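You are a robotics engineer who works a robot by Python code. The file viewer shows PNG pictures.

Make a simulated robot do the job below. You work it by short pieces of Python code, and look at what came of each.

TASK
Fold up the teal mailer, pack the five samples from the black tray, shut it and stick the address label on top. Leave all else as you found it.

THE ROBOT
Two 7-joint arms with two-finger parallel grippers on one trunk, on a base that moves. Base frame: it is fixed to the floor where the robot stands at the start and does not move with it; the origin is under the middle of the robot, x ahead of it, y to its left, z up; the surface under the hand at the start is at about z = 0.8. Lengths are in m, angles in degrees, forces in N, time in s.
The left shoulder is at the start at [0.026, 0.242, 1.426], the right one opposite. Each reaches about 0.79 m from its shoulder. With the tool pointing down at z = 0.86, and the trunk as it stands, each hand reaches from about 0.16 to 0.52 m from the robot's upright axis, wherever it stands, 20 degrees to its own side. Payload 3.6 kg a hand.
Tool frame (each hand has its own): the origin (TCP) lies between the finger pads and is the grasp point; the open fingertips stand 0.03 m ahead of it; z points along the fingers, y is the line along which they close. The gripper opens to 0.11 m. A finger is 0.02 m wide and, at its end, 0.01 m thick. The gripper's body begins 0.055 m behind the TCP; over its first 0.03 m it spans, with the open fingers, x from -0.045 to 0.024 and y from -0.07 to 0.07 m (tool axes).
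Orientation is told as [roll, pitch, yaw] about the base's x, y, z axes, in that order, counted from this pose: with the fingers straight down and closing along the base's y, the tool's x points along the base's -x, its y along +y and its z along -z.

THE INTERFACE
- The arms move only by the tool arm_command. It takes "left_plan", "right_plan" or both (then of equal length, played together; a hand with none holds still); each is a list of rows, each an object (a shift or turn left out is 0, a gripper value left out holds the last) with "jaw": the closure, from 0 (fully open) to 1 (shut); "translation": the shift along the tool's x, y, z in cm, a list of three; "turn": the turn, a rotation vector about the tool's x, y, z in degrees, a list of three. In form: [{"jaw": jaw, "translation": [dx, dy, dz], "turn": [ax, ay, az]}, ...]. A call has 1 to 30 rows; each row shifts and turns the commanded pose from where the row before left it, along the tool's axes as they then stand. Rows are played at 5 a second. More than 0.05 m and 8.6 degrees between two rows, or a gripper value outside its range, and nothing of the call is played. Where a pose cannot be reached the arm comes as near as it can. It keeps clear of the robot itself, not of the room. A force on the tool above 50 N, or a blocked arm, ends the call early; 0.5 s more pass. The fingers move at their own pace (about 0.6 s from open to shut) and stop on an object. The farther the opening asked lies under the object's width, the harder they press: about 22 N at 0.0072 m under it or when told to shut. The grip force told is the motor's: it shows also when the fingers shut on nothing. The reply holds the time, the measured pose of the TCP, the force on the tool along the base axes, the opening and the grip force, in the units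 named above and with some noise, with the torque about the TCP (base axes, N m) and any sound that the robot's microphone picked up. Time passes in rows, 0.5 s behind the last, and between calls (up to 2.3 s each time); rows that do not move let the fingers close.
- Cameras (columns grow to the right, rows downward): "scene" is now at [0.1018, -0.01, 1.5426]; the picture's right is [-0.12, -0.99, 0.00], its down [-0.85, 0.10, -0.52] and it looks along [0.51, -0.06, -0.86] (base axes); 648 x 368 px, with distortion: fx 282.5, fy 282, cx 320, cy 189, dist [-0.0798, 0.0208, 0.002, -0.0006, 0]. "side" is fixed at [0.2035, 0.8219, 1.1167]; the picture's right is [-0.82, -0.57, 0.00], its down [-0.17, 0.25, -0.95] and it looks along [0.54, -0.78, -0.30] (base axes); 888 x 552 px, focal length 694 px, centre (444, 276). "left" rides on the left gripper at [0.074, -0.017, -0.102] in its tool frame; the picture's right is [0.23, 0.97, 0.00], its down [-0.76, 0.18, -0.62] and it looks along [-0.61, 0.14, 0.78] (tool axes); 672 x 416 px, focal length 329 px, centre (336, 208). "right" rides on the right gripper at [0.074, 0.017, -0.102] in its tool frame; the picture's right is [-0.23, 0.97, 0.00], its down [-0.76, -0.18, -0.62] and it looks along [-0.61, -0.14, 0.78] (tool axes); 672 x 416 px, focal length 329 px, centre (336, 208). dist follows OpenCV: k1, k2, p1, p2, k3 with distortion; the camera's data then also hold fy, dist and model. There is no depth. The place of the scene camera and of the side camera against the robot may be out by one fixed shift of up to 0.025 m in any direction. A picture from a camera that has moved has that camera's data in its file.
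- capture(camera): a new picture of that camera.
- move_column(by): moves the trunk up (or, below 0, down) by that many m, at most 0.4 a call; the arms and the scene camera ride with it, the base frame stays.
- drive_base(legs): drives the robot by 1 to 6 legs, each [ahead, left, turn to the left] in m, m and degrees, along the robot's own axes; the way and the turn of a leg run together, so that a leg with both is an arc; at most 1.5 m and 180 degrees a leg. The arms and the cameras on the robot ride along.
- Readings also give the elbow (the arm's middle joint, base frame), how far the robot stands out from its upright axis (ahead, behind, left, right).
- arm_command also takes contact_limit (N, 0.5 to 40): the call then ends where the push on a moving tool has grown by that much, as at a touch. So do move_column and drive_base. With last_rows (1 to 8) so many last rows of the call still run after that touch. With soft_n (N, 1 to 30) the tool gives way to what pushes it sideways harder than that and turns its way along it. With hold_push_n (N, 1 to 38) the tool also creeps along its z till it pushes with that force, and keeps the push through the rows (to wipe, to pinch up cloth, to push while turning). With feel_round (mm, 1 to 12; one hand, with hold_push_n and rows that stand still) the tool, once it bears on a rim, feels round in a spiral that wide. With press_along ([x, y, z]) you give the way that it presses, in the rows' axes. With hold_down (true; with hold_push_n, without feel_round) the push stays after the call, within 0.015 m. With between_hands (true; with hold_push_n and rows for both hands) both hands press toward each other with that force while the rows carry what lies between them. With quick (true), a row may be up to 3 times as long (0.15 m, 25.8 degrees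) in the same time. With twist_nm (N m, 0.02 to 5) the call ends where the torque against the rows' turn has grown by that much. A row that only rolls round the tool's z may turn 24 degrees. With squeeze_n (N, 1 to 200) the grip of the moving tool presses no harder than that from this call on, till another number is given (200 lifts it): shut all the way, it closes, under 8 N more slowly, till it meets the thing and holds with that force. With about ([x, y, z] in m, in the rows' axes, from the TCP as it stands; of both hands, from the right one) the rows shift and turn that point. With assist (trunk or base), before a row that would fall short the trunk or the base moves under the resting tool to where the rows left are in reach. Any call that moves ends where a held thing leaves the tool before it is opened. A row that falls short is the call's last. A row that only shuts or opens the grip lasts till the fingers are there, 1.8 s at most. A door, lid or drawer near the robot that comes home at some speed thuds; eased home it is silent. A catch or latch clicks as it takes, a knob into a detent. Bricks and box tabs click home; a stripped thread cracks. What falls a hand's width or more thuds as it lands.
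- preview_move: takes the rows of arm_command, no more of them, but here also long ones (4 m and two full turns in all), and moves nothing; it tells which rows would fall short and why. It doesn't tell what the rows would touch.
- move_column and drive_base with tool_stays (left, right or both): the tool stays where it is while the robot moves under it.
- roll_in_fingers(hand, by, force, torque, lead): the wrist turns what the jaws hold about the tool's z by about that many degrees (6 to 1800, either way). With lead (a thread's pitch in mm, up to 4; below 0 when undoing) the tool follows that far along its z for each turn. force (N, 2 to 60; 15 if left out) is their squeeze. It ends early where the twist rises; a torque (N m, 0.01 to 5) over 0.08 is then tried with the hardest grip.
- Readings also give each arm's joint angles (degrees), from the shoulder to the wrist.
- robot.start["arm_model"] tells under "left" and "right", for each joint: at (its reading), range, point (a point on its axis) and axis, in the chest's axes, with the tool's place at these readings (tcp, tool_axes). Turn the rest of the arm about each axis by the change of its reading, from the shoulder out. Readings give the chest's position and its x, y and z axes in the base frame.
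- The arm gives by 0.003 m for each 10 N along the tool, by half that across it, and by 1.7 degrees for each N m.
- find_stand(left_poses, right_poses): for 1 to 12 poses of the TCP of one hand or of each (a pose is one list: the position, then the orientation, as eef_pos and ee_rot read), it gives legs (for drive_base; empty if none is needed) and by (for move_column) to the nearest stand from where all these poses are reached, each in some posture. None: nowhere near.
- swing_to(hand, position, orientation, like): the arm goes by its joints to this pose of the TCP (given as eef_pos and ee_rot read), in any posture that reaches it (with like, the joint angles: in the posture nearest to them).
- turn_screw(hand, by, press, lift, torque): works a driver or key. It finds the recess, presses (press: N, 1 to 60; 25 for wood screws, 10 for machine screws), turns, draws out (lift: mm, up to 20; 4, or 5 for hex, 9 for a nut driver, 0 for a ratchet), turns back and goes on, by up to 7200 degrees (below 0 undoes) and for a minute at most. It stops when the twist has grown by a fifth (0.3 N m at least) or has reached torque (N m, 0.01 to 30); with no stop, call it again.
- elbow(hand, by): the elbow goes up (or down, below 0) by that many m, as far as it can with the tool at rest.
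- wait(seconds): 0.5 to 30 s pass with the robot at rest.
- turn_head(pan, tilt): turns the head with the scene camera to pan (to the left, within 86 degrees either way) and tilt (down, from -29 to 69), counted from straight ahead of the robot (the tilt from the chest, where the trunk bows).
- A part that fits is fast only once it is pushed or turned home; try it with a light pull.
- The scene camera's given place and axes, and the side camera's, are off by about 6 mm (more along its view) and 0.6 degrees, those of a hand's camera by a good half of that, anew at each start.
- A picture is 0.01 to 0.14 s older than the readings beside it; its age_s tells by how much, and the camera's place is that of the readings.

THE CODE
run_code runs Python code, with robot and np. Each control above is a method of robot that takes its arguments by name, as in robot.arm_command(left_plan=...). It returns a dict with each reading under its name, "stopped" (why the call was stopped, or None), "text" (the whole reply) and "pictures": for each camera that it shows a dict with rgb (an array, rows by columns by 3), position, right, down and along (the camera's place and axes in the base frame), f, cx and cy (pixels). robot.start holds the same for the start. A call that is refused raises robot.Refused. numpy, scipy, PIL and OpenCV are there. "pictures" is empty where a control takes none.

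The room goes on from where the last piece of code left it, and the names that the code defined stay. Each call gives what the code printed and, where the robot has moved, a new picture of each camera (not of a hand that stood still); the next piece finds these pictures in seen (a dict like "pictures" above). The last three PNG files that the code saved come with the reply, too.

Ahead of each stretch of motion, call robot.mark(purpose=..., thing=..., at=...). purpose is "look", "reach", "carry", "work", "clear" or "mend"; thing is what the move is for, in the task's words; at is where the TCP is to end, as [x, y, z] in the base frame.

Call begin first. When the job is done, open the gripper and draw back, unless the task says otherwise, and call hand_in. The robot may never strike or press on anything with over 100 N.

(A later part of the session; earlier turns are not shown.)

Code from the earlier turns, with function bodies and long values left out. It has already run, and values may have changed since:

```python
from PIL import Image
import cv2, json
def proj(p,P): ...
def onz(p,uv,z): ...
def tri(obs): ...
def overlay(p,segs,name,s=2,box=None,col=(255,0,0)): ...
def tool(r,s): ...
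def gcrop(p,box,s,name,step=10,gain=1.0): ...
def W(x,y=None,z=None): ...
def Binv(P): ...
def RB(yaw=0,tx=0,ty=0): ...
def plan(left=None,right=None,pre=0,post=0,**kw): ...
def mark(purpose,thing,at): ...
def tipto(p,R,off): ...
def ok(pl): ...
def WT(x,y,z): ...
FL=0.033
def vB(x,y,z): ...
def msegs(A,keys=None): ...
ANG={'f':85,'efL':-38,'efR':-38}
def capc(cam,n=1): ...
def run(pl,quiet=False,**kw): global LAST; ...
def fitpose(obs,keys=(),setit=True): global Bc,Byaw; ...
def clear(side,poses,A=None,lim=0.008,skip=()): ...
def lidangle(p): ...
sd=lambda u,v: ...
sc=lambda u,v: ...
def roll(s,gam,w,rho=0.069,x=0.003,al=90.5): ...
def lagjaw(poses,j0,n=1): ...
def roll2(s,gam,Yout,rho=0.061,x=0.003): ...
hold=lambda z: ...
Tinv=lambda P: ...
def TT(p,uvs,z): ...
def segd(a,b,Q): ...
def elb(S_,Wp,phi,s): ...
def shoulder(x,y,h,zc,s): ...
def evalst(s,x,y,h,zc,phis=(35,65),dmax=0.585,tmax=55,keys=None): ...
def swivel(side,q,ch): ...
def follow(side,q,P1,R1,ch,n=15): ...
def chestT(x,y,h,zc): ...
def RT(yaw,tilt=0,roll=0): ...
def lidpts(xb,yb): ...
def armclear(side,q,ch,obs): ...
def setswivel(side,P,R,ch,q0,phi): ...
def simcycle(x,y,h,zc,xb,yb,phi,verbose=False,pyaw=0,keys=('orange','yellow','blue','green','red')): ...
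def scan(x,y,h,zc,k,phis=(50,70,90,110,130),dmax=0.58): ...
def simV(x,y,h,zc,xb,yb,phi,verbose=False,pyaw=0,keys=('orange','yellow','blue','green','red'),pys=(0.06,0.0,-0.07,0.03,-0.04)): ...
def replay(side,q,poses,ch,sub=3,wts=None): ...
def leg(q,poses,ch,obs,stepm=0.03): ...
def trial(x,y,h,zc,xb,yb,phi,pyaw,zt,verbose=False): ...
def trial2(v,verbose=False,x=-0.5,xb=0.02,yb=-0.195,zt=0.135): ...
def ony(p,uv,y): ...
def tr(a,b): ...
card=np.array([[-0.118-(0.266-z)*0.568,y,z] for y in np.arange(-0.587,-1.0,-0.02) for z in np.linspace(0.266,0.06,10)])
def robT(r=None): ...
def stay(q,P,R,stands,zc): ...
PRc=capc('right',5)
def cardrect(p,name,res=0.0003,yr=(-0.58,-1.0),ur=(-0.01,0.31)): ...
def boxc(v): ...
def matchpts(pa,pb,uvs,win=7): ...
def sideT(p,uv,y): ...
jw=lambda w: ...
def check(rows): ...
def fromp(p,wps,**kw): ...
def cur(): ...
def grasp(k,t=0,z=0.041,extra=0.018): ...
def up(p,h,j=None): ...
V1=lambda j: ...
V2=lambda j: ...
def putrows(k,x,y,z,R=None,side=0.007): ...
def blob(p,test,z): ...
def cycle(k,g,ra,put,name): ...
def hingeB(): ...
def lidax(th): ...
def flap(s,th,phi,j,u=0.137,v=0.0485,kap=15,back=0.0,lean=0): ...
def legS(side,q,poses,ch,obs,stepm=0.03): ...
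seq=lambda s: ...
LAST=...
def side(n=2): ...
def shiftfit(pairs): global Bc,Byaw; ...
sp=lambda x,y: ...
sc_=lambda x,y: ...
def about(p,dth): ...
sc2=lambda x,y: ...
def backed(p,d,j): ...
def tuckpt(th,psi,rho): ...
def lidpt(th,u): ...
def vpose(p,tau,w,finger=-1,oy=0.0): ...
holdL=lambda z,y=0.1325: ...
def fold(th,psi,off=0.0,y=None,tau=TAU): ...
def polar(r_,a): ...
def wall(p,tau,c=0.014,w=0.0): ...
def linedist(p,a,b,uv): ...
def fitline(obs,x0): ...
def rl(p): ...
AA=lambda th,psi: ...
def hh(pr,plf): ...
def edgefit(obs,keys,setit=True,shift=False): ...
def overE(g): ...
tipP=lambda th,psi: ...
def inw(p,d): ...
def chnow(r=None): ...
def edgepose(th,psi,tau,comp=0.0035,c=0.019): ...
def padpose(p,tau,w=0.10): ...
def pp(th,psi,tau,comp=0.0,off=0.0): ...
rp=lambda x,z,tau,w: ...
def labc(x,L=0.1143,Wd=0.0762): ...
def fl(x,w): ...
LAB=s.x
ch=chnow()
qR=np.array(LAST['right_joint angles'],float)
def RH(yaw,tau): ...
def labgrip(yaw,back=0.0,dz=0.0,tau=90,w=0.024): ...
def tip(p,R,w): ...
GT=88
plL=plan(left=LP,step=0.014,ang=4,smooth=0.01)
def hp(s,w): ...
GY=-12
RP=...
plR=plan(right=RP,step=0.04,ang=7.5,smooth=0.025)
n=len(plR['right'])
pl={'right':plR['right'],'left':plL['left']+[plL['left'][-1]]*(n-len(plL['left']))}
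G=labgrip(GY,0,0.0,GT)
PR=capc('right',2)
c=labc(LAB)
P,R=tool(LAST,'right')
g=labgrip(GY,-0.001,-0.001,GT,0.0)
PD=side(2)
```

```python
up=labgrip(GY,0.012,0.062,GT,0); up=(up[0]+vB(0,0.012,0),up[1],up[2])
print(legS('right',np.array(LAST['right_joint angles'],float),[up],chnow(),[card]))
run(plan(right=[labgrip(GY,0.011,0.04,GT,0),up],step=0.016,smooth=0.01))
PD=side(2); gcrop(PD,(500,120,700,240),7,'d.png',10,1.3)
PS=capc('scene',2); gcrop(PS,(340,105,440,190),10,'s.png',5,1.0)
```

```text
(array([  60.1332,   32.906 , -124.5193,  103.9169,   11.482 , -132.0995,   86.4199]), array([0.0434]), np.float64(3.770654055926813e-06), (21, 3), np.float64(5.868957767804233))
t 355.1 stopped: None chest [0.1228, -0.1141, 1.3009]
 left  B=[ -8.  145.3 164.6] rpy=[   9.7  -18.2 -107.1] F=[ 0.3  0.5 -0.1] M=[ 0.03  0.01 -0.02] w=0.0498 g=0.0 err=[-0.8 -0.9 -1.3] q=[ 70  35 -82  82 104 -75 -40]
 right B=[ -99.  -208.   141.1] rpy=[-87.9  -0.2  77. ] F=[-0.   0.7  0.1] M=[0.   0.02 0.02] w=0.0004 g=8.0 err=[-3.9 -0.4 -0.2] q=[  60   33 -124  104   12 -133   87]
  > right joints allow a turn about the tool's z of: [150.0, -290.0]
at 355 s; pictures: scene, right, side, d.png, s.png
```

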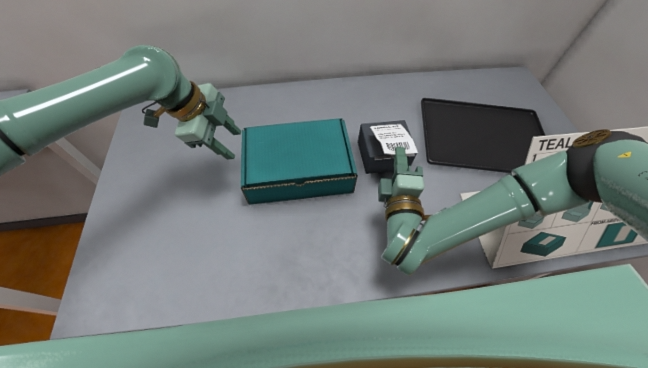

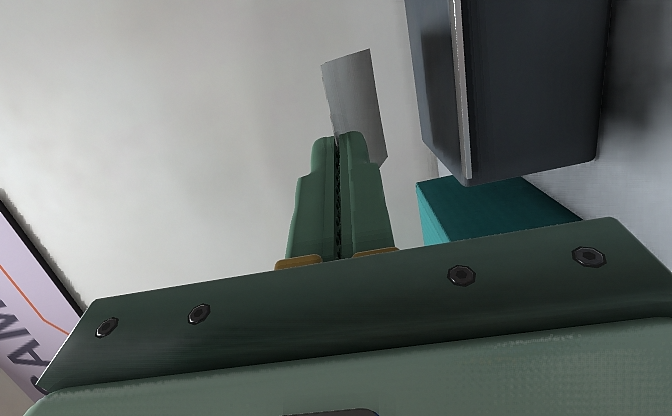

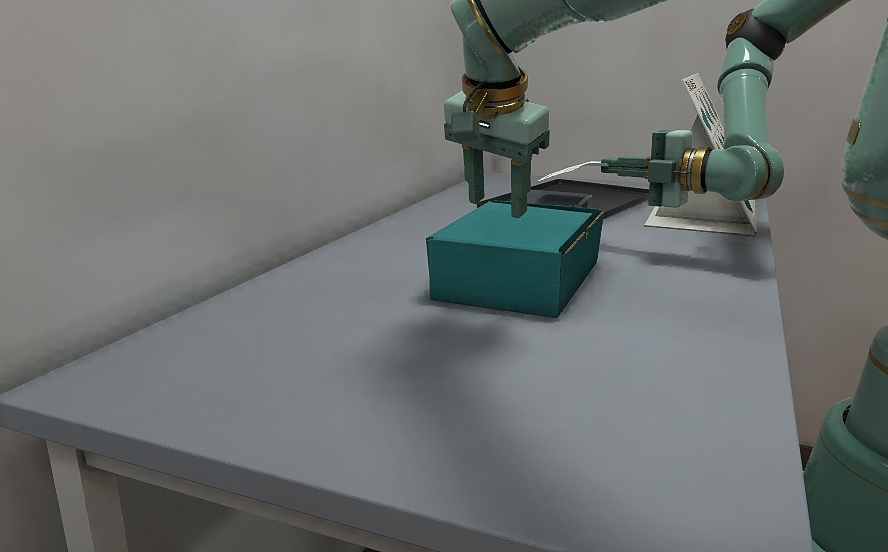

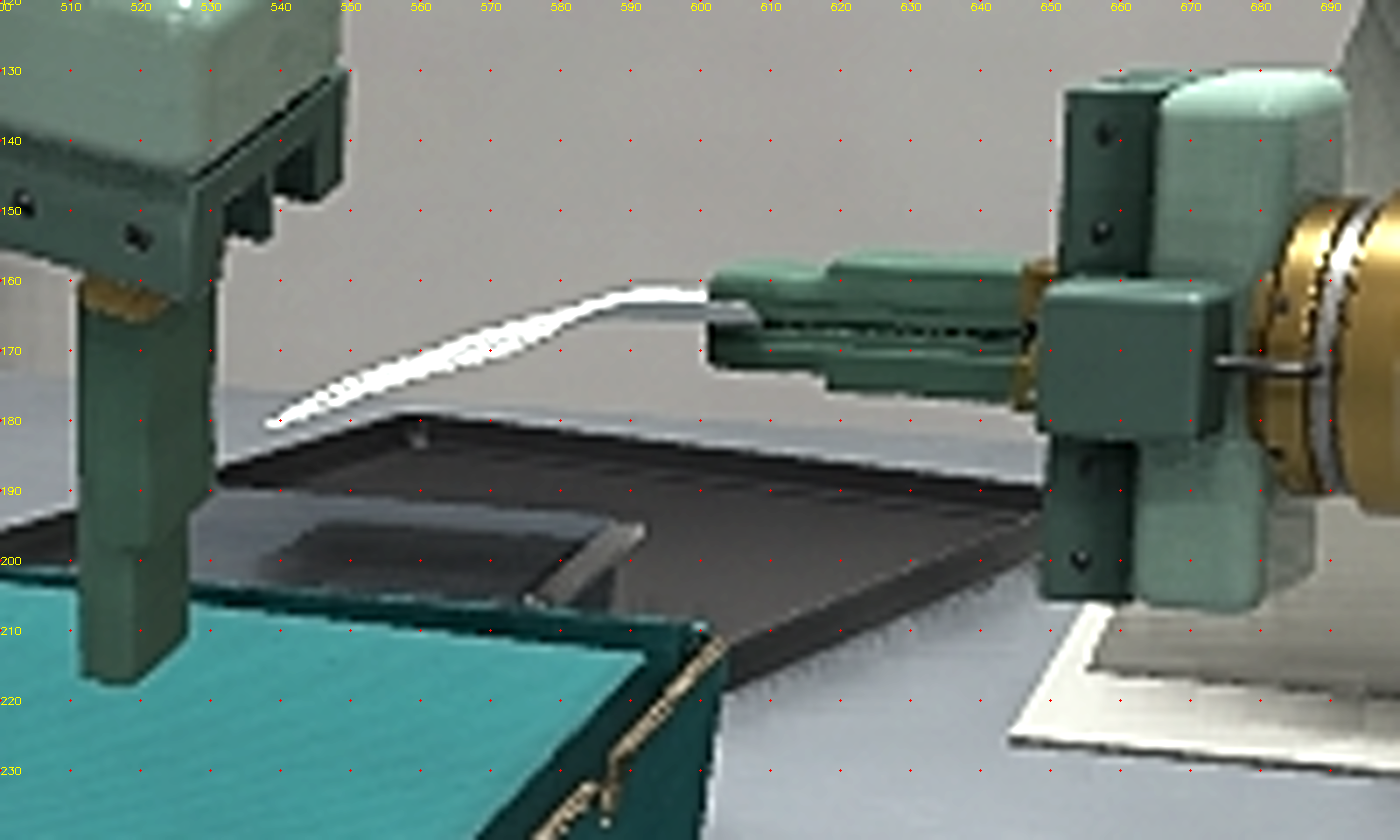

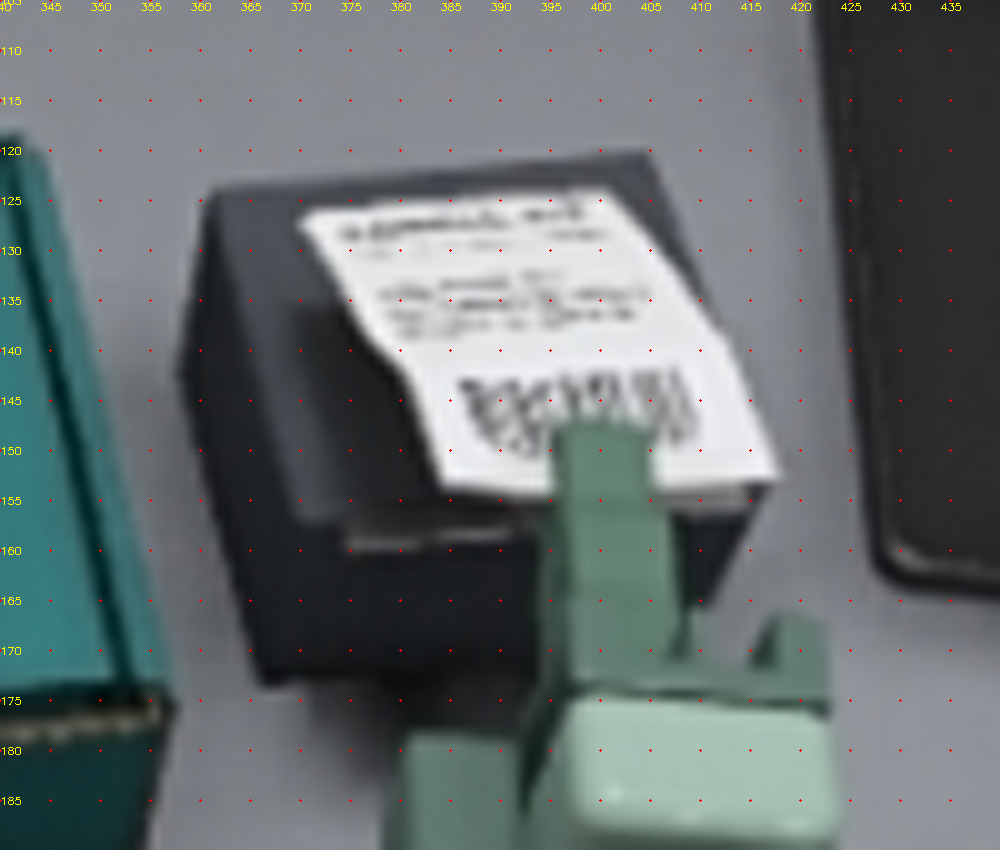

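```python
ims=[]
for k in ['PRc','PS0','PS1','PS2','PS3','PS4','PS5','PSlab','PL_lab']:
    p=globals()[k]; im=cv2.resize(p['rgb'],(648,368)); im=im.copy(); cv2.putText(im,k,(10,25),0,0.8,(255,255,0),2); ims.append(im)
Image.fromarray(np.vstack([np.hstack(ims[i:i+3]) for i in (0,3,6)])).save('all.png')
Image.fromarray(cv2.resize(PRc['rgb'],None,fx=2.5,fy=2.5,interpolation=cv2.INTER_CUBIC)).save('c.png')
import glob,os; print(sorted(glob.glob('*.png'),key=os.path.getmtime))
```

```text
['start_scene.png', 'start_right.png', 'start_left.png', 'start_side.png', 'card.png', 'card2.png', 'sc.png', 'r_scene.png', 'r_left.png', 'r_side.png', 'd2.png', 'l.png', 'd0.png', 'a.png', 'b.png', 'r.png', 'r2.png', 'd.png', 's.png', 'all.png', 'c.png']
at 355 s; pictures: all.png, c.png
```

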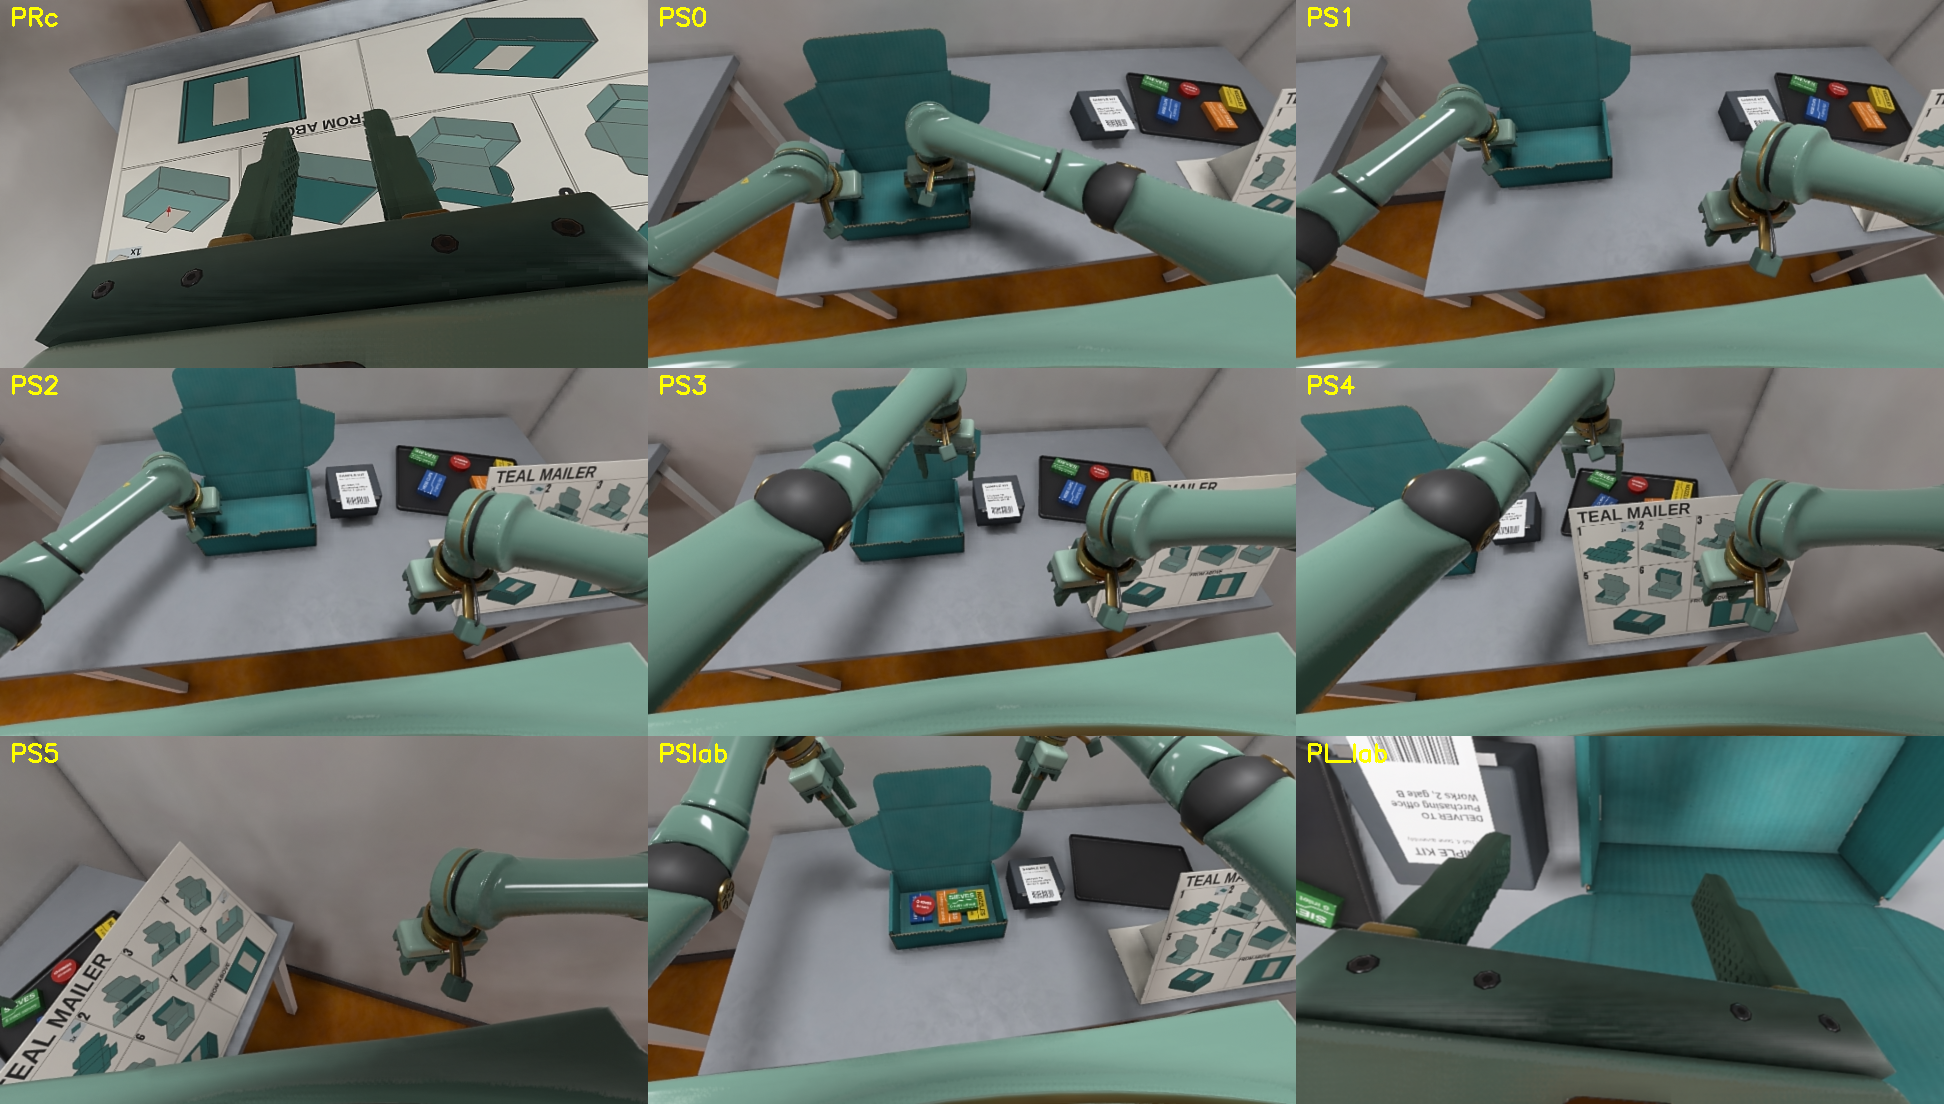

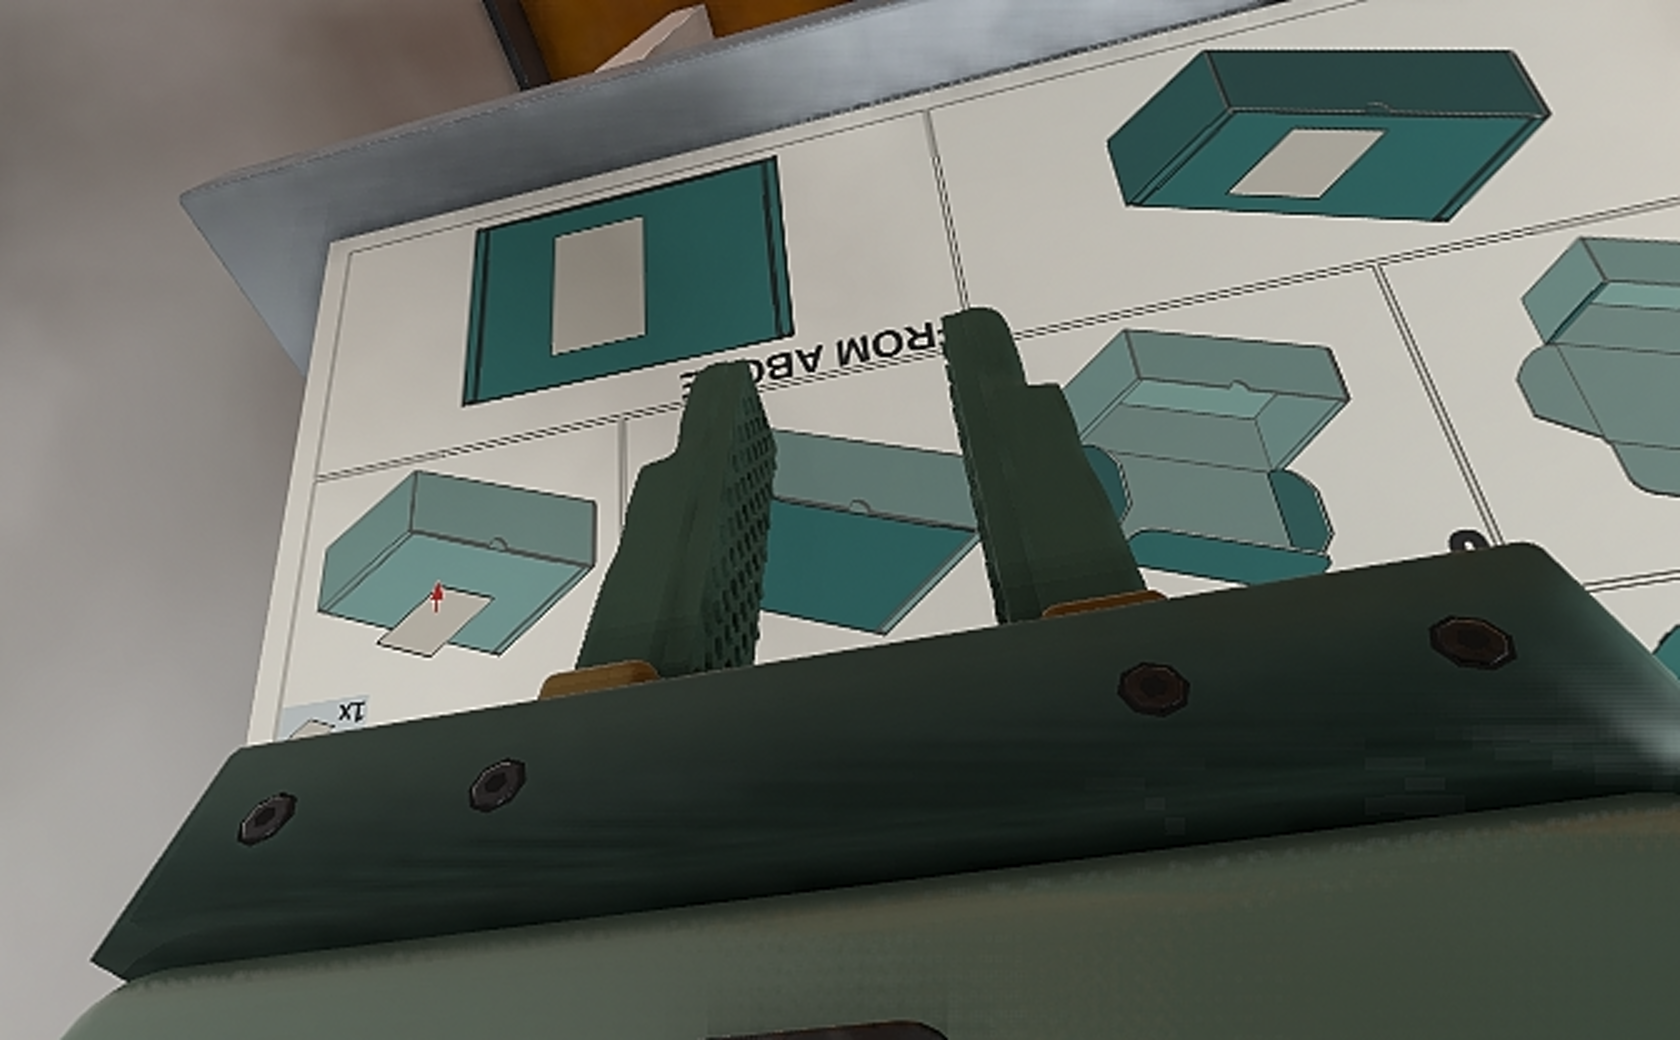

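```python
PR=capc('right',2); PS=capc('scene',3); PD=side(3); PL=capc('left',2)
gcrop(PR,(300,35,410,180),7,'r.png',10,1.0)
gcrop(PS,(230,108,430,212),7,'s.png',10,1.3)
gcrop(PL,(150,0,510,280),4,'l.png',20,1.4)
```

```text
at 355 s; pictures: r.png, s.png, l.png
```

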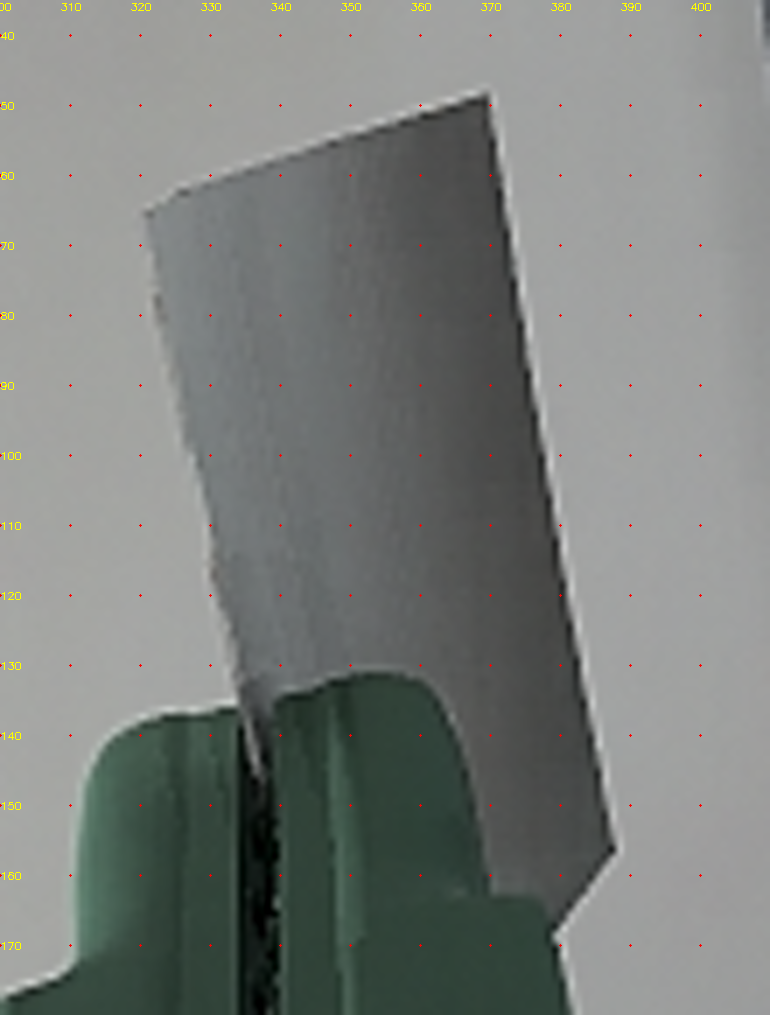

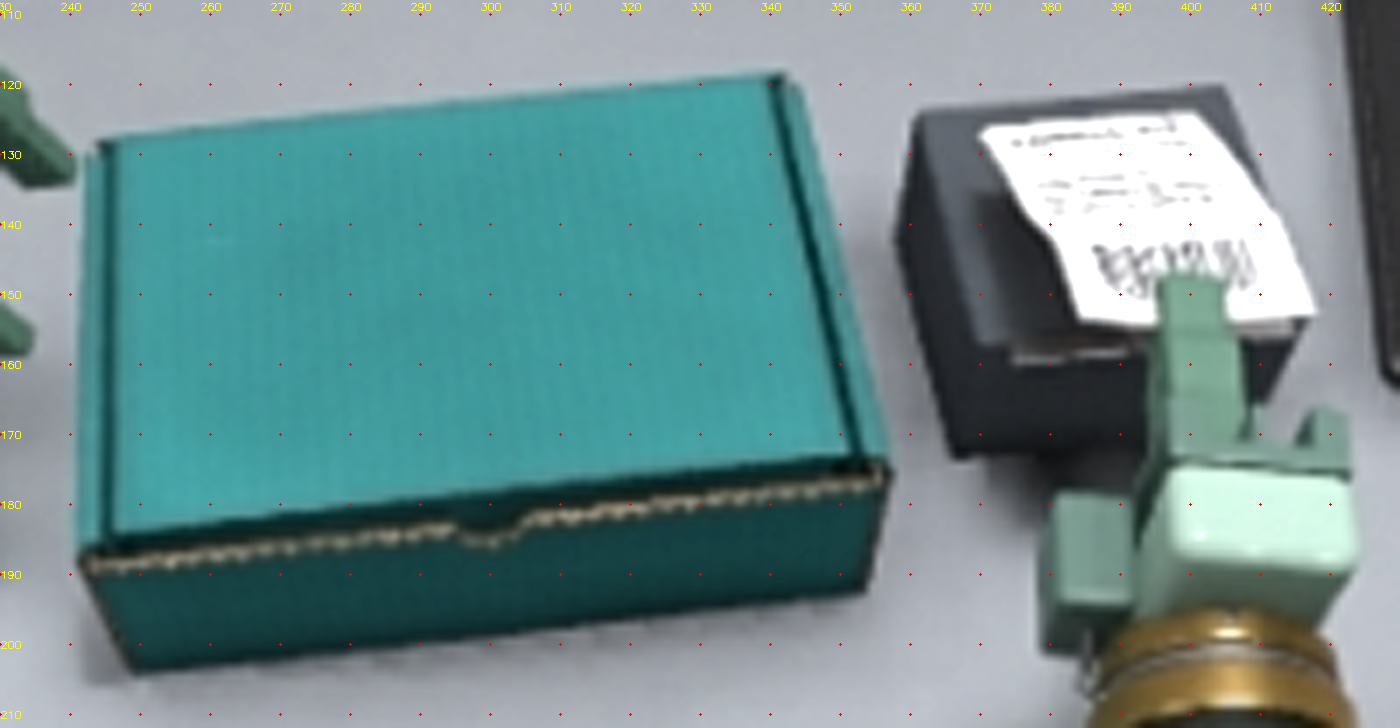

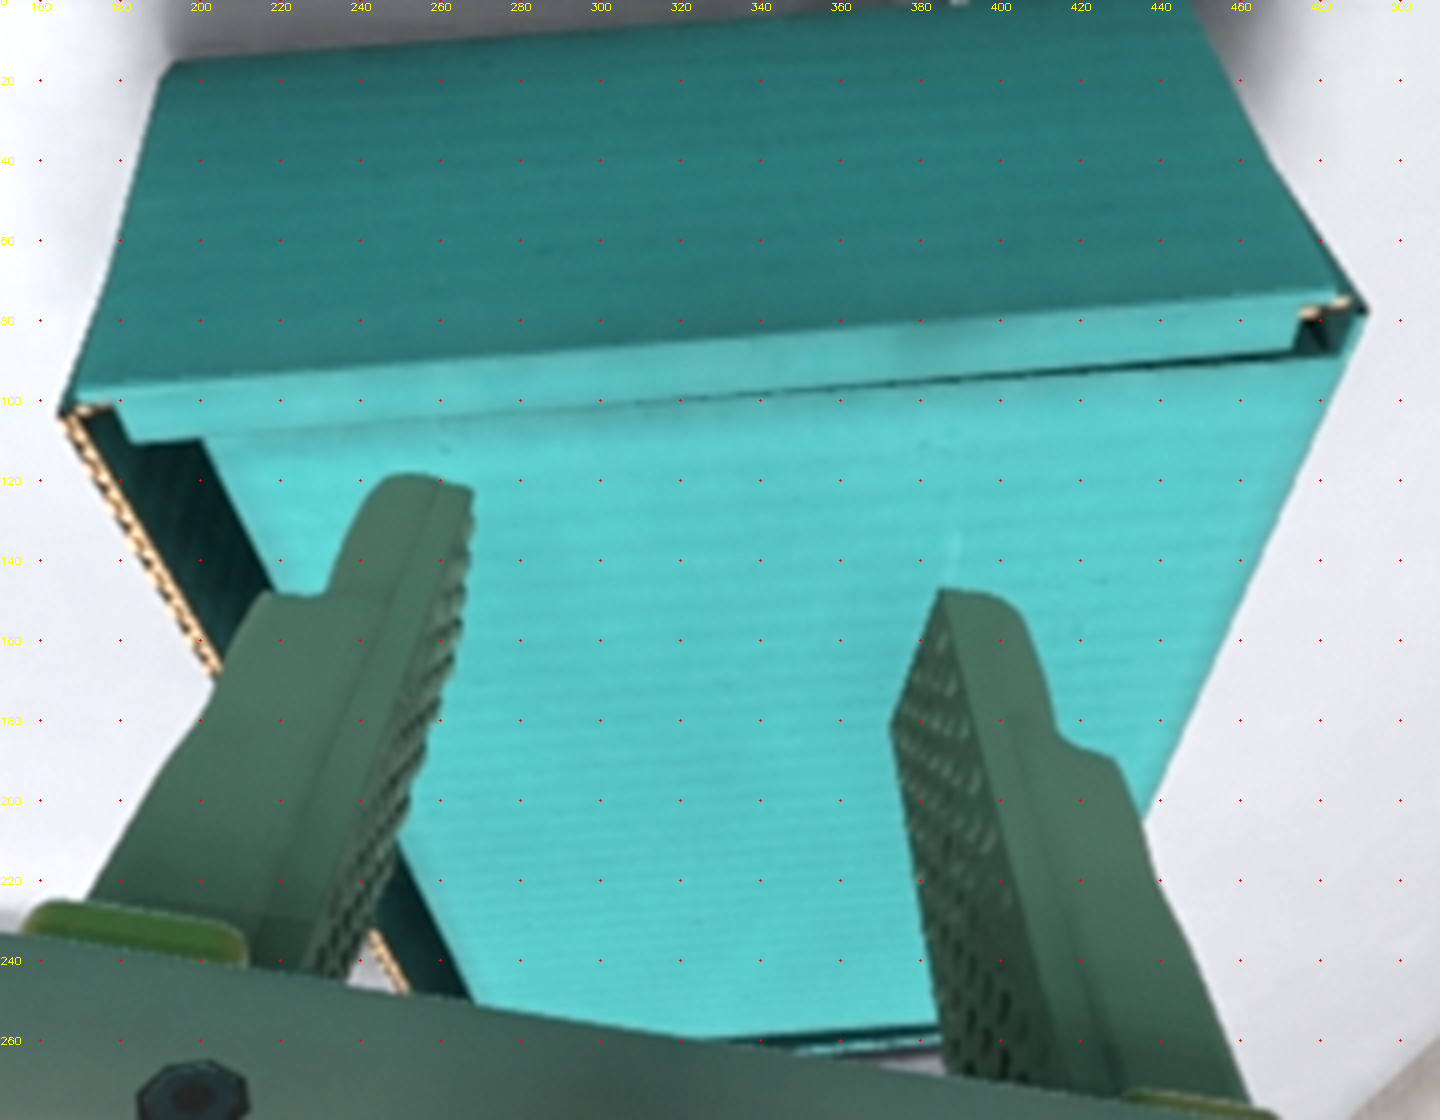

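```python
o=0.5
obs=[(PS,(-0.0855,0.128,0.001),(249.3-o,204.3-o)),(PS,(-0.0855,-0.128,0.001),(353.7-o,192.5-o)),(PS,('f',1),(356.3-o,176.3-o)),(PS,('f',2),(242-o,189-o)),(PS,('b',1),(342-o,118.5-o)),(PS,('b',2),(243.8-o,128.2-o)),
     (PS,('lid',1),(350.5-o,172.8-o)),(PS,('lid',2),(246.3-o,184.2-o)),
     (PL,('f',2),(166.5,104)),(PL,('b',2),(490,77.5)),(PL,(-0.0855,0.128,0.001),(192,16))]
fitpose(obs,('f','b','lid'),setit=False)
P,R=tool(LAST,'right'); tp=P+R@np.array([0,0,FL]); print('tip B',Binv(tp))
LC={}
for k,ob in {'farL':[(PS,(369.7-o,126.5-o)),(PR,(388-o,156.5-o))],'farR':[(PS,(400.7-o,123.7-o)),(PR,(369.7-o,48.3-o))],'nearR':[(PS,(418-o,152.8-o)),(PR,(320.5-o,65.3-o))]}.items():
    X,res=tri(ob); LC[k]=X; print(k,np.round(Binv(X)-Binv(tp),4),res)
print('nearL',np.round(Binv(onz(PS,(384.3-o,153.3-o),tp[2]))-Binv(tp),4))
d=Binv(LC['farL'])-Binv(LC['farR']); print(np.linalg.norm(d),np.degrees(np.arctan2(-d[0],d[1])))
print([np.round(Binv(onz(PS,np.array(uv)-o,0.797+z)),4) for uv,z in [((350.5,172.8),.080),((246.3,184.2),.080),((339.7,118.7),.0845),((246.3,128),.0845)]])
```

```text
pose [ 0.6199 -0.0135 12.2835] shift [0.0009 0.0004] {'f': np.float64(86.4), 'b': np.float64(85.8), 'lid': np.float64(94.6)} [ 1.4  1.6  0.6  1.3  0.9  1.2  2.   1.4  1.2  0.7  0.9  1.   2.4 -0.2  1.   0.3  0.5 -1.7  0.2 -1.8  0.7  0.3]
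tip B [-0.0669 -0.2155  0.1399]
farL [ 0.0977  0.0391 -0.0265] [array([ 0., -0.]), array([0.1, 0.1])]
farR [ 0.0981 -0.0372 -0.0272] [array([-0.2,  0.1]), array([-0.4, -0.5])]
nearR [-0.0122 -0.0371 -0.0006] [array([-0.1,  0.1]), array([-0.6, -0.7])]
nearL [-0.005  0.035  0.   ]
0.07639498276229341 0.2791837292193161
[array([-0.0725, -0.1132,  0.08  ]), array([-0.0723,  0.1212,  0.08  ]), array([ 0.093 , -0.116 ,  0.0845]), array([0.0929, 0.1216, 0.0845])]
at 355 s; pictures: none, as the robot has not moved
```

```python
ch=chnow(); qR=np.array(LAST['right_joint angles'],float); qL=np.array(LAST['left_joint angles'],float)
LX,LY=0.007,-0.018
def rpose(x,z,tau,w=0.0,y=LY-0.001): return tip(W(x,y,z),RH(GY,tau),w)
RLs=RB(-180,0,-16)
def lpose(x,z,w=0.0): return (tipto(W(x,LY,z),RLs,[-0.008,0,FL]),RLs,jw(w))
lidz=lambda x:0.0845-(0.092-x)*0.045
ST=[LX+0.051,LX+0.019,LX-0.019,LX-0.051]
RC=[rpose(-0.045,0.140,88,y=-0.13),rpose(-0.033,0.134,88,y=-0.04),rpose(-0.032,0.124,88)]
LCp=[tip(W(0.025,0.07,0.15),RB(-145,-9,-11),0.02),lpose(ST[0],0.138)]
pl=plan(left=LCp,right=RC,step=0.028,ang=7.5,smooth=0.03)
clear('right',pl['right'],lim=0.015); clear('left',pl['left'],lim=0.015)
print([hh(a,b) for a,b in zip(pl['right'],pl['left'])])
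RD=[rpose(-0.0325,0.111,87),rpose(-0.035,0.097,82),rpose(-0.075,0.104,82,0.012)]
print(legS('right',qR,pl['right']+RD,ch,[card])); print(legS('left',qL,pl['left']+[lpose(x,lidz(x)) for x in ST],ch,[card]))
clear('right',RD,lim=0.012); print([hh(RD[1],lpose(ST[0],0.083))]+[hh(RD[2],lpose(x,0.08,0.054)) for x in ST])
ok(plan(left=LCp+[lpose(ST[0],0.083)],right=RC+RD,step=0.028,ang=7.5,smooth=0.01))
```

```text
[np.float64(0.294), np.float64(0.272), np.float64(0.247), np.float64(0.222), np.float64(0.198), np.float64(0.174), np.float64(0.151), np.float64(0.128), np.float64(0.104), np.float64(0.085), np.float64(0.078), np.float64(0.081), np.float64(0.084)]
(array([  50.2064,    2.1535, -114.87  ,   81.4362,   22.4267, -134.0512,   78.9142]), array([0.0472]), np.float64(0.00017493304902457975), (22, 2), np.float64(5.097933461941125))
(array([ 71.0802,   4.6708, -97.6445,  74.7535,  78.6044, -85.4325, -75.8331]), array([0.3144]), np.float64(0.00012966328690383104), (12, 2), np.float64(10.26835374705314))
1 [-35. -19.  97.] f+/f 4, f+/lid 3, f+/tuck 5
2 [-75. -19. 104.] f+/f 6, f+/lid 8, f+/tuck 8
[np.float64(0.064), np.float64(0.079), np.float64(0.055), np.float64(0.036), np.float64(0.023)]
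14 rows: every row is in reach
at 355 s; pictures: scene, side
```

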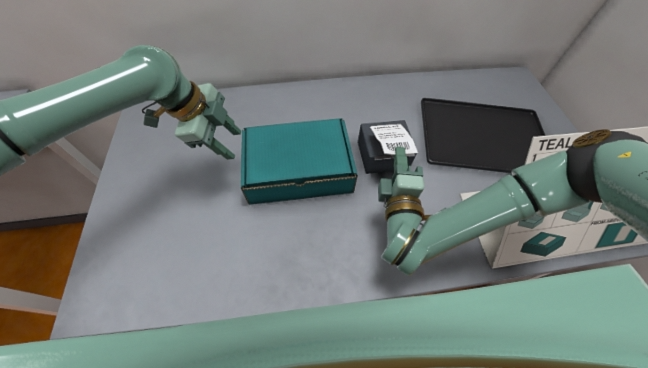

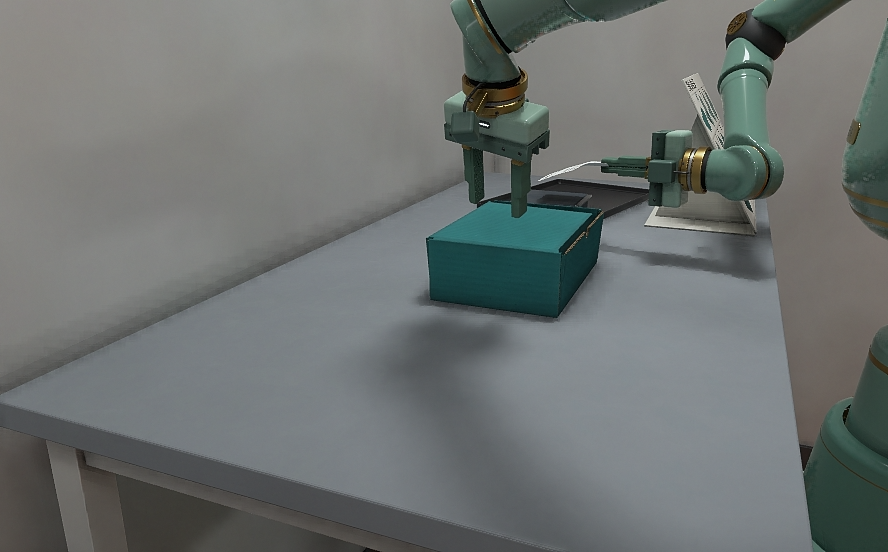

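```python
mark('carry','address label',RC[-1][0]); run(pl)
P,R=tool(LAST,'right'); tp=P+R@np.array([0,0,FL]); print('tip B',Binv(tp))
PR=capc('right',2); PS=capc('scene',2); PD=side(2); PL=capc('left',2)
def target(z=0.083):
    c=[W(LX+a*0.05715,LY+b*0.0381,z) for a,b in [(-1,1),(-1,-1),(1,-1),(1,1)]]; return [(c[i],c[(i+1)%4]) for i in range(4)]
overlay(PL,target()+msegs(ANG,['lid']),'l.png',s=2); gcrop(PR,(290,30,440,200),6,'r.png',10,1.0); gcrop(PD,(430,130,680,280),5,'d.png',10,1.3)
```

```text
t 358.2 stopped: None chest [0.123, -0.1141, 1.3012]
 left  B=[ 55.9 -18.4 167.8] rpy=[  -0.2   15.8 -179.9] F=[-0.6  0.3  0.3] M=[ 0.01 -0.01  0.01] w=0.0 g=0.0 err=[-0.7 -0.4 -4.1] q=[  76   -5  -89   45   86  -84 -100]
 right B=[-68.3 -13.1 124.9] rpy=[-87.9   0.   77. ] F=[ 0.7  0.3 -0.8] M=[0.   0.02 0.06] w=0.0004 g=8.1 err=[-4.1 -1.2 -0.3] q=[  54    0 -117   75   20 -131   79]
  > left joints allow a turn about the tool's z of: [70.0, -270.0]
  > right joints allow a turn about the tool's z of: [140.0, -280.0]
tip B [-0.0362 -0.0205  0.1237]
at 358 s; pictures: scene, right, left, side, l.png, r.png, d.png
```

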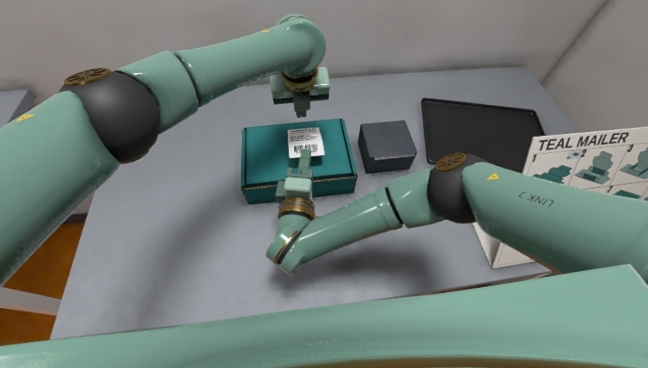

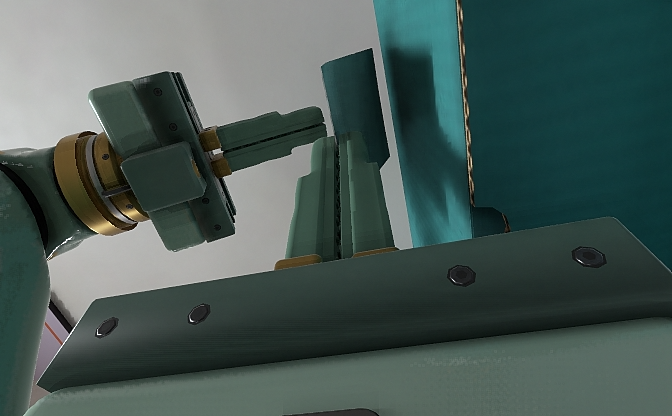

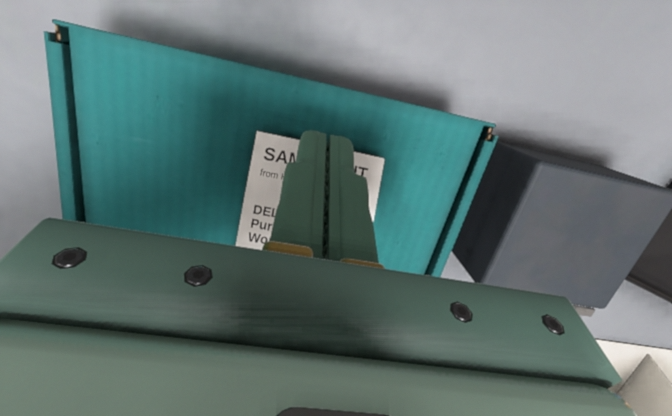

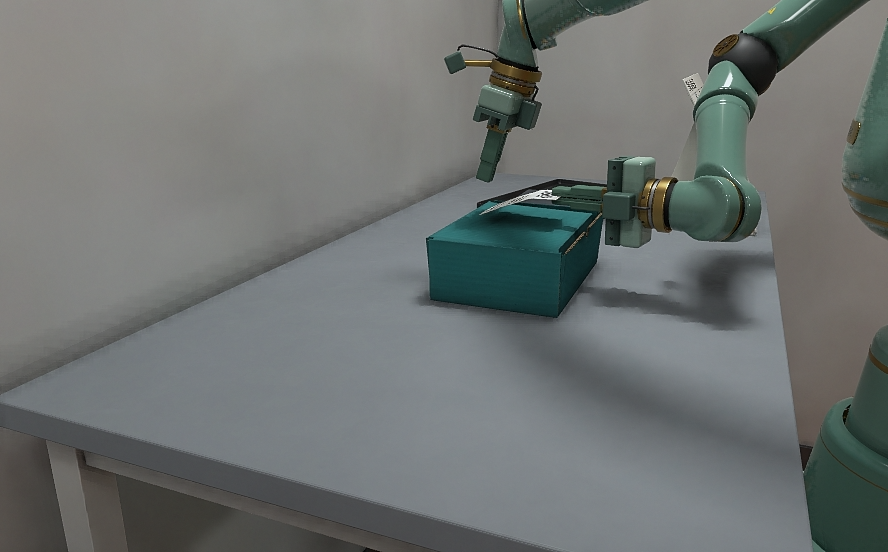

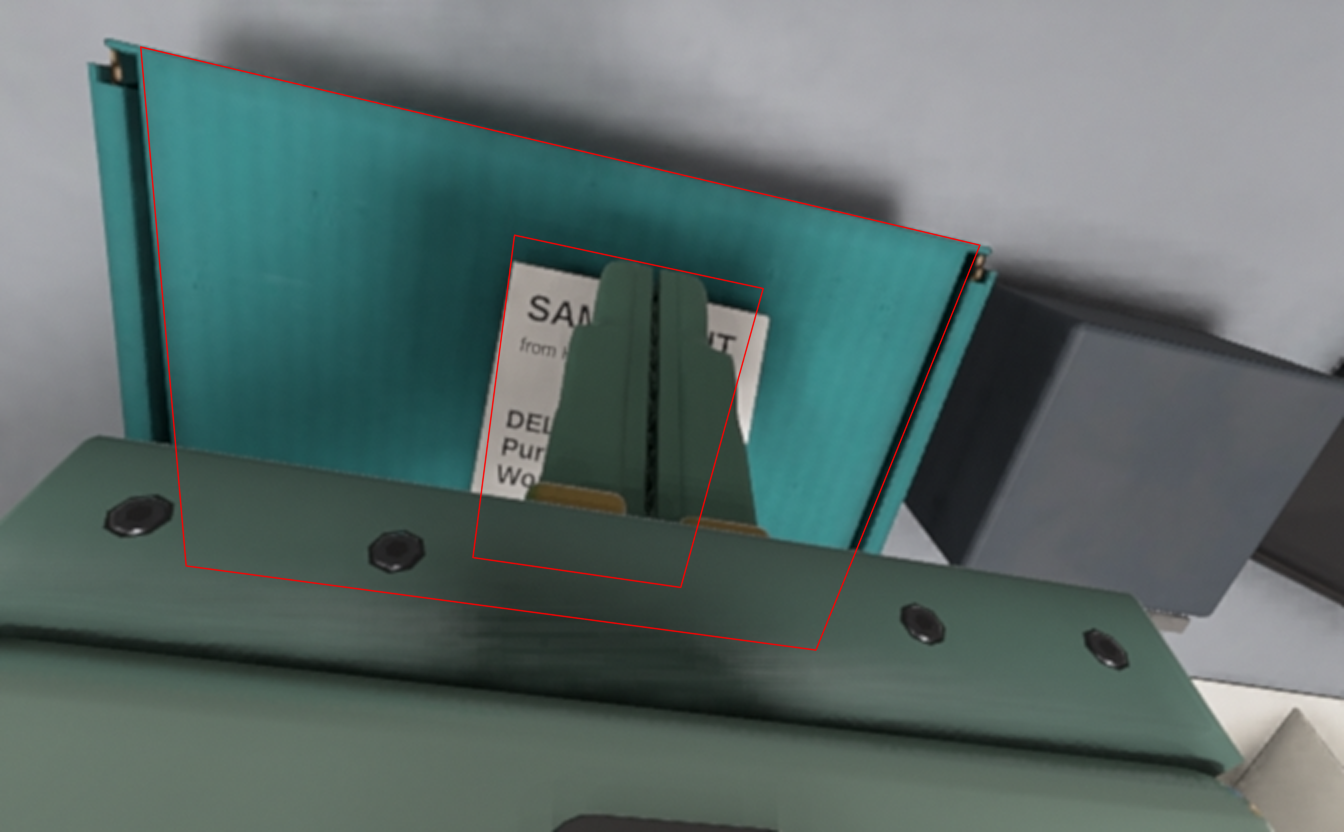

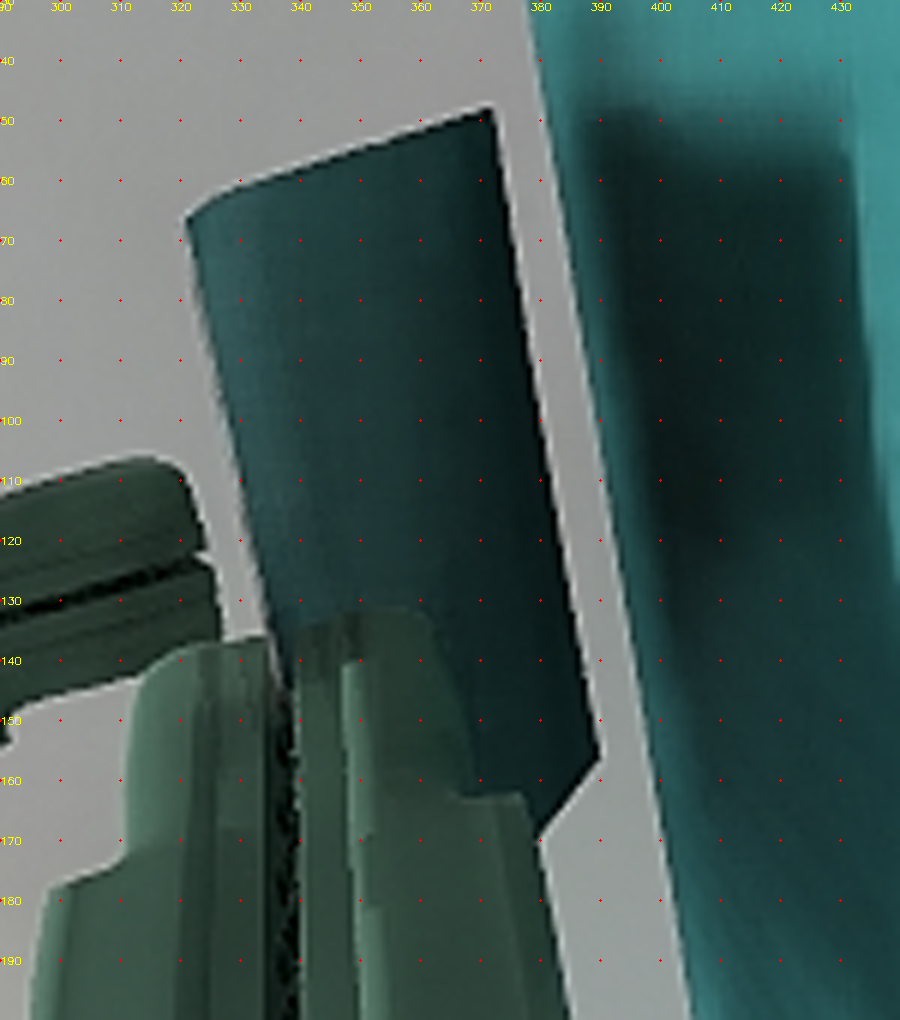

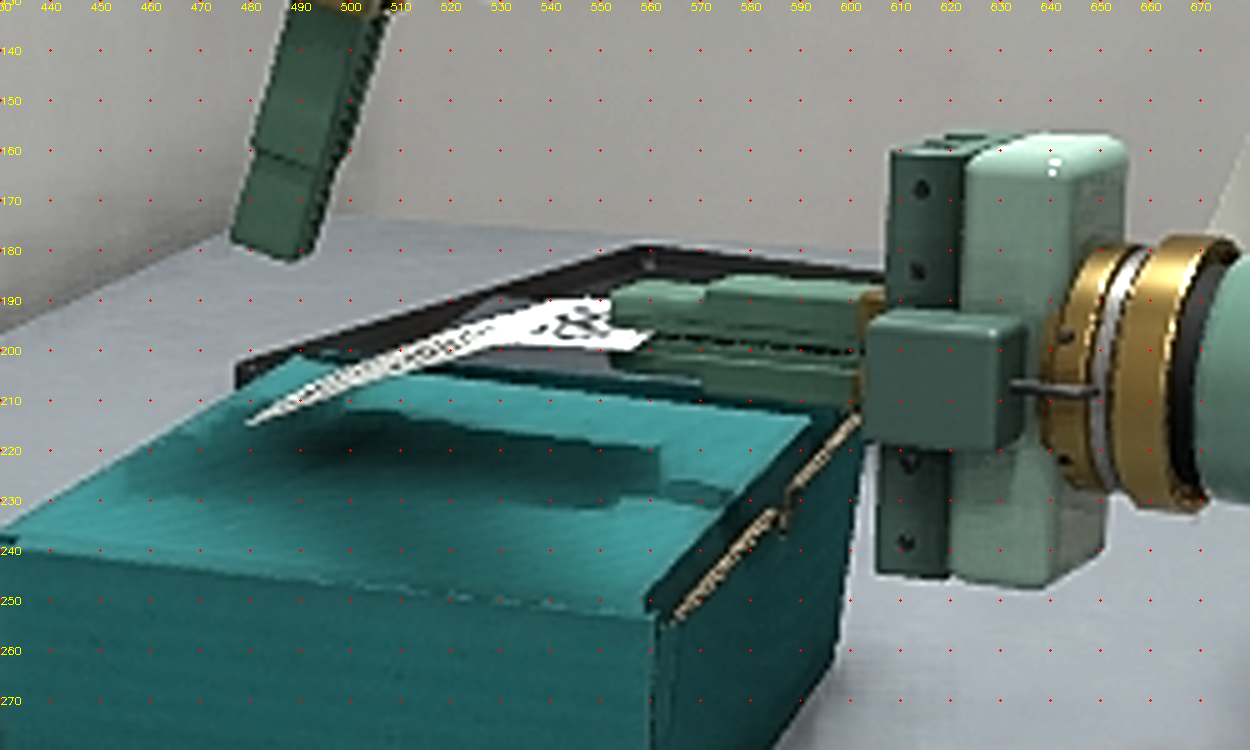

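```python
RD=[rpose(-0.030,0.112,87,y=LY+0.0005),rpose(-0.0332,0.0975,82.5,y=LY+0.0005)]
a=plan(right=RD,step=0.008,ang=2.5,smooth=0.004)['right']
b=plan(left=[lpose(ST[0],0.100)],step=0.012,n=len(a))['left']
b=b+[lpose(ST[0],0.093),lpose(ST[0],0.088),lpose(ST[0],0.085),lpose(ST[0],lidz(ST[0])+0.0005)]
n=len(b); pl={'right':a+[a[-1]]*(n-len(a)),'left':b}; print(len(a),n)
mark('carry','address label',RD[-1][0]); run(pl)
for s in ['left','right']:
    P,R=tool(LAST,s); print(s,Binv(P+R@np.array([-0.008*(s=='left'),0,FL])))
PR=capc('right',1); PD=side(2); PL=capc('left',1)
overlay(PL,target(),'l.png',s=3,box=(150,40,520,290)); gcrop(PR,(290,30,440,200),6,'r.png',10,1.3); gcrop(PD,(430,150,650,270),6,'d.png',10,1.3)
```

```text
5 9
t 360.2 stopped: None chest [0.122, -0.1131, 1.301]
 left  B=[ 55.4 -18.1 117.4] rpy=[  -0.2   15.8 -179.9] F=[-2.7  0.8  5.8] M=[0.   0.1  0.05] w=0.0004 g=0.3 err=[-1.2 -0.1  0. ] q=[  71  -11  -89   32   82  -75 -108]
 right B=[-66.9 -11.8 102.9] rpy=[-82.6   0.   77.4] F=[ 1.1  0.6 -0.1] M=[-0.09 -0.01 -0.01] w=0.0001 g=8.8 err=[-1.8 -1.3  1.1] q=[  54   -1 -118   73   22 -124   77]
  > left joints allow a turn about the tool's z of: [60.0, -280.0]
  > right joints allow a turn about the tool's z of: [140.0, -270.0]
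left [ 0.0567 -0.018   0.0835]
right [-0.035  -0.0189  0.0986]
at 360 s; pictures: scene, right, left, side, l.png, r.png, d.png
```

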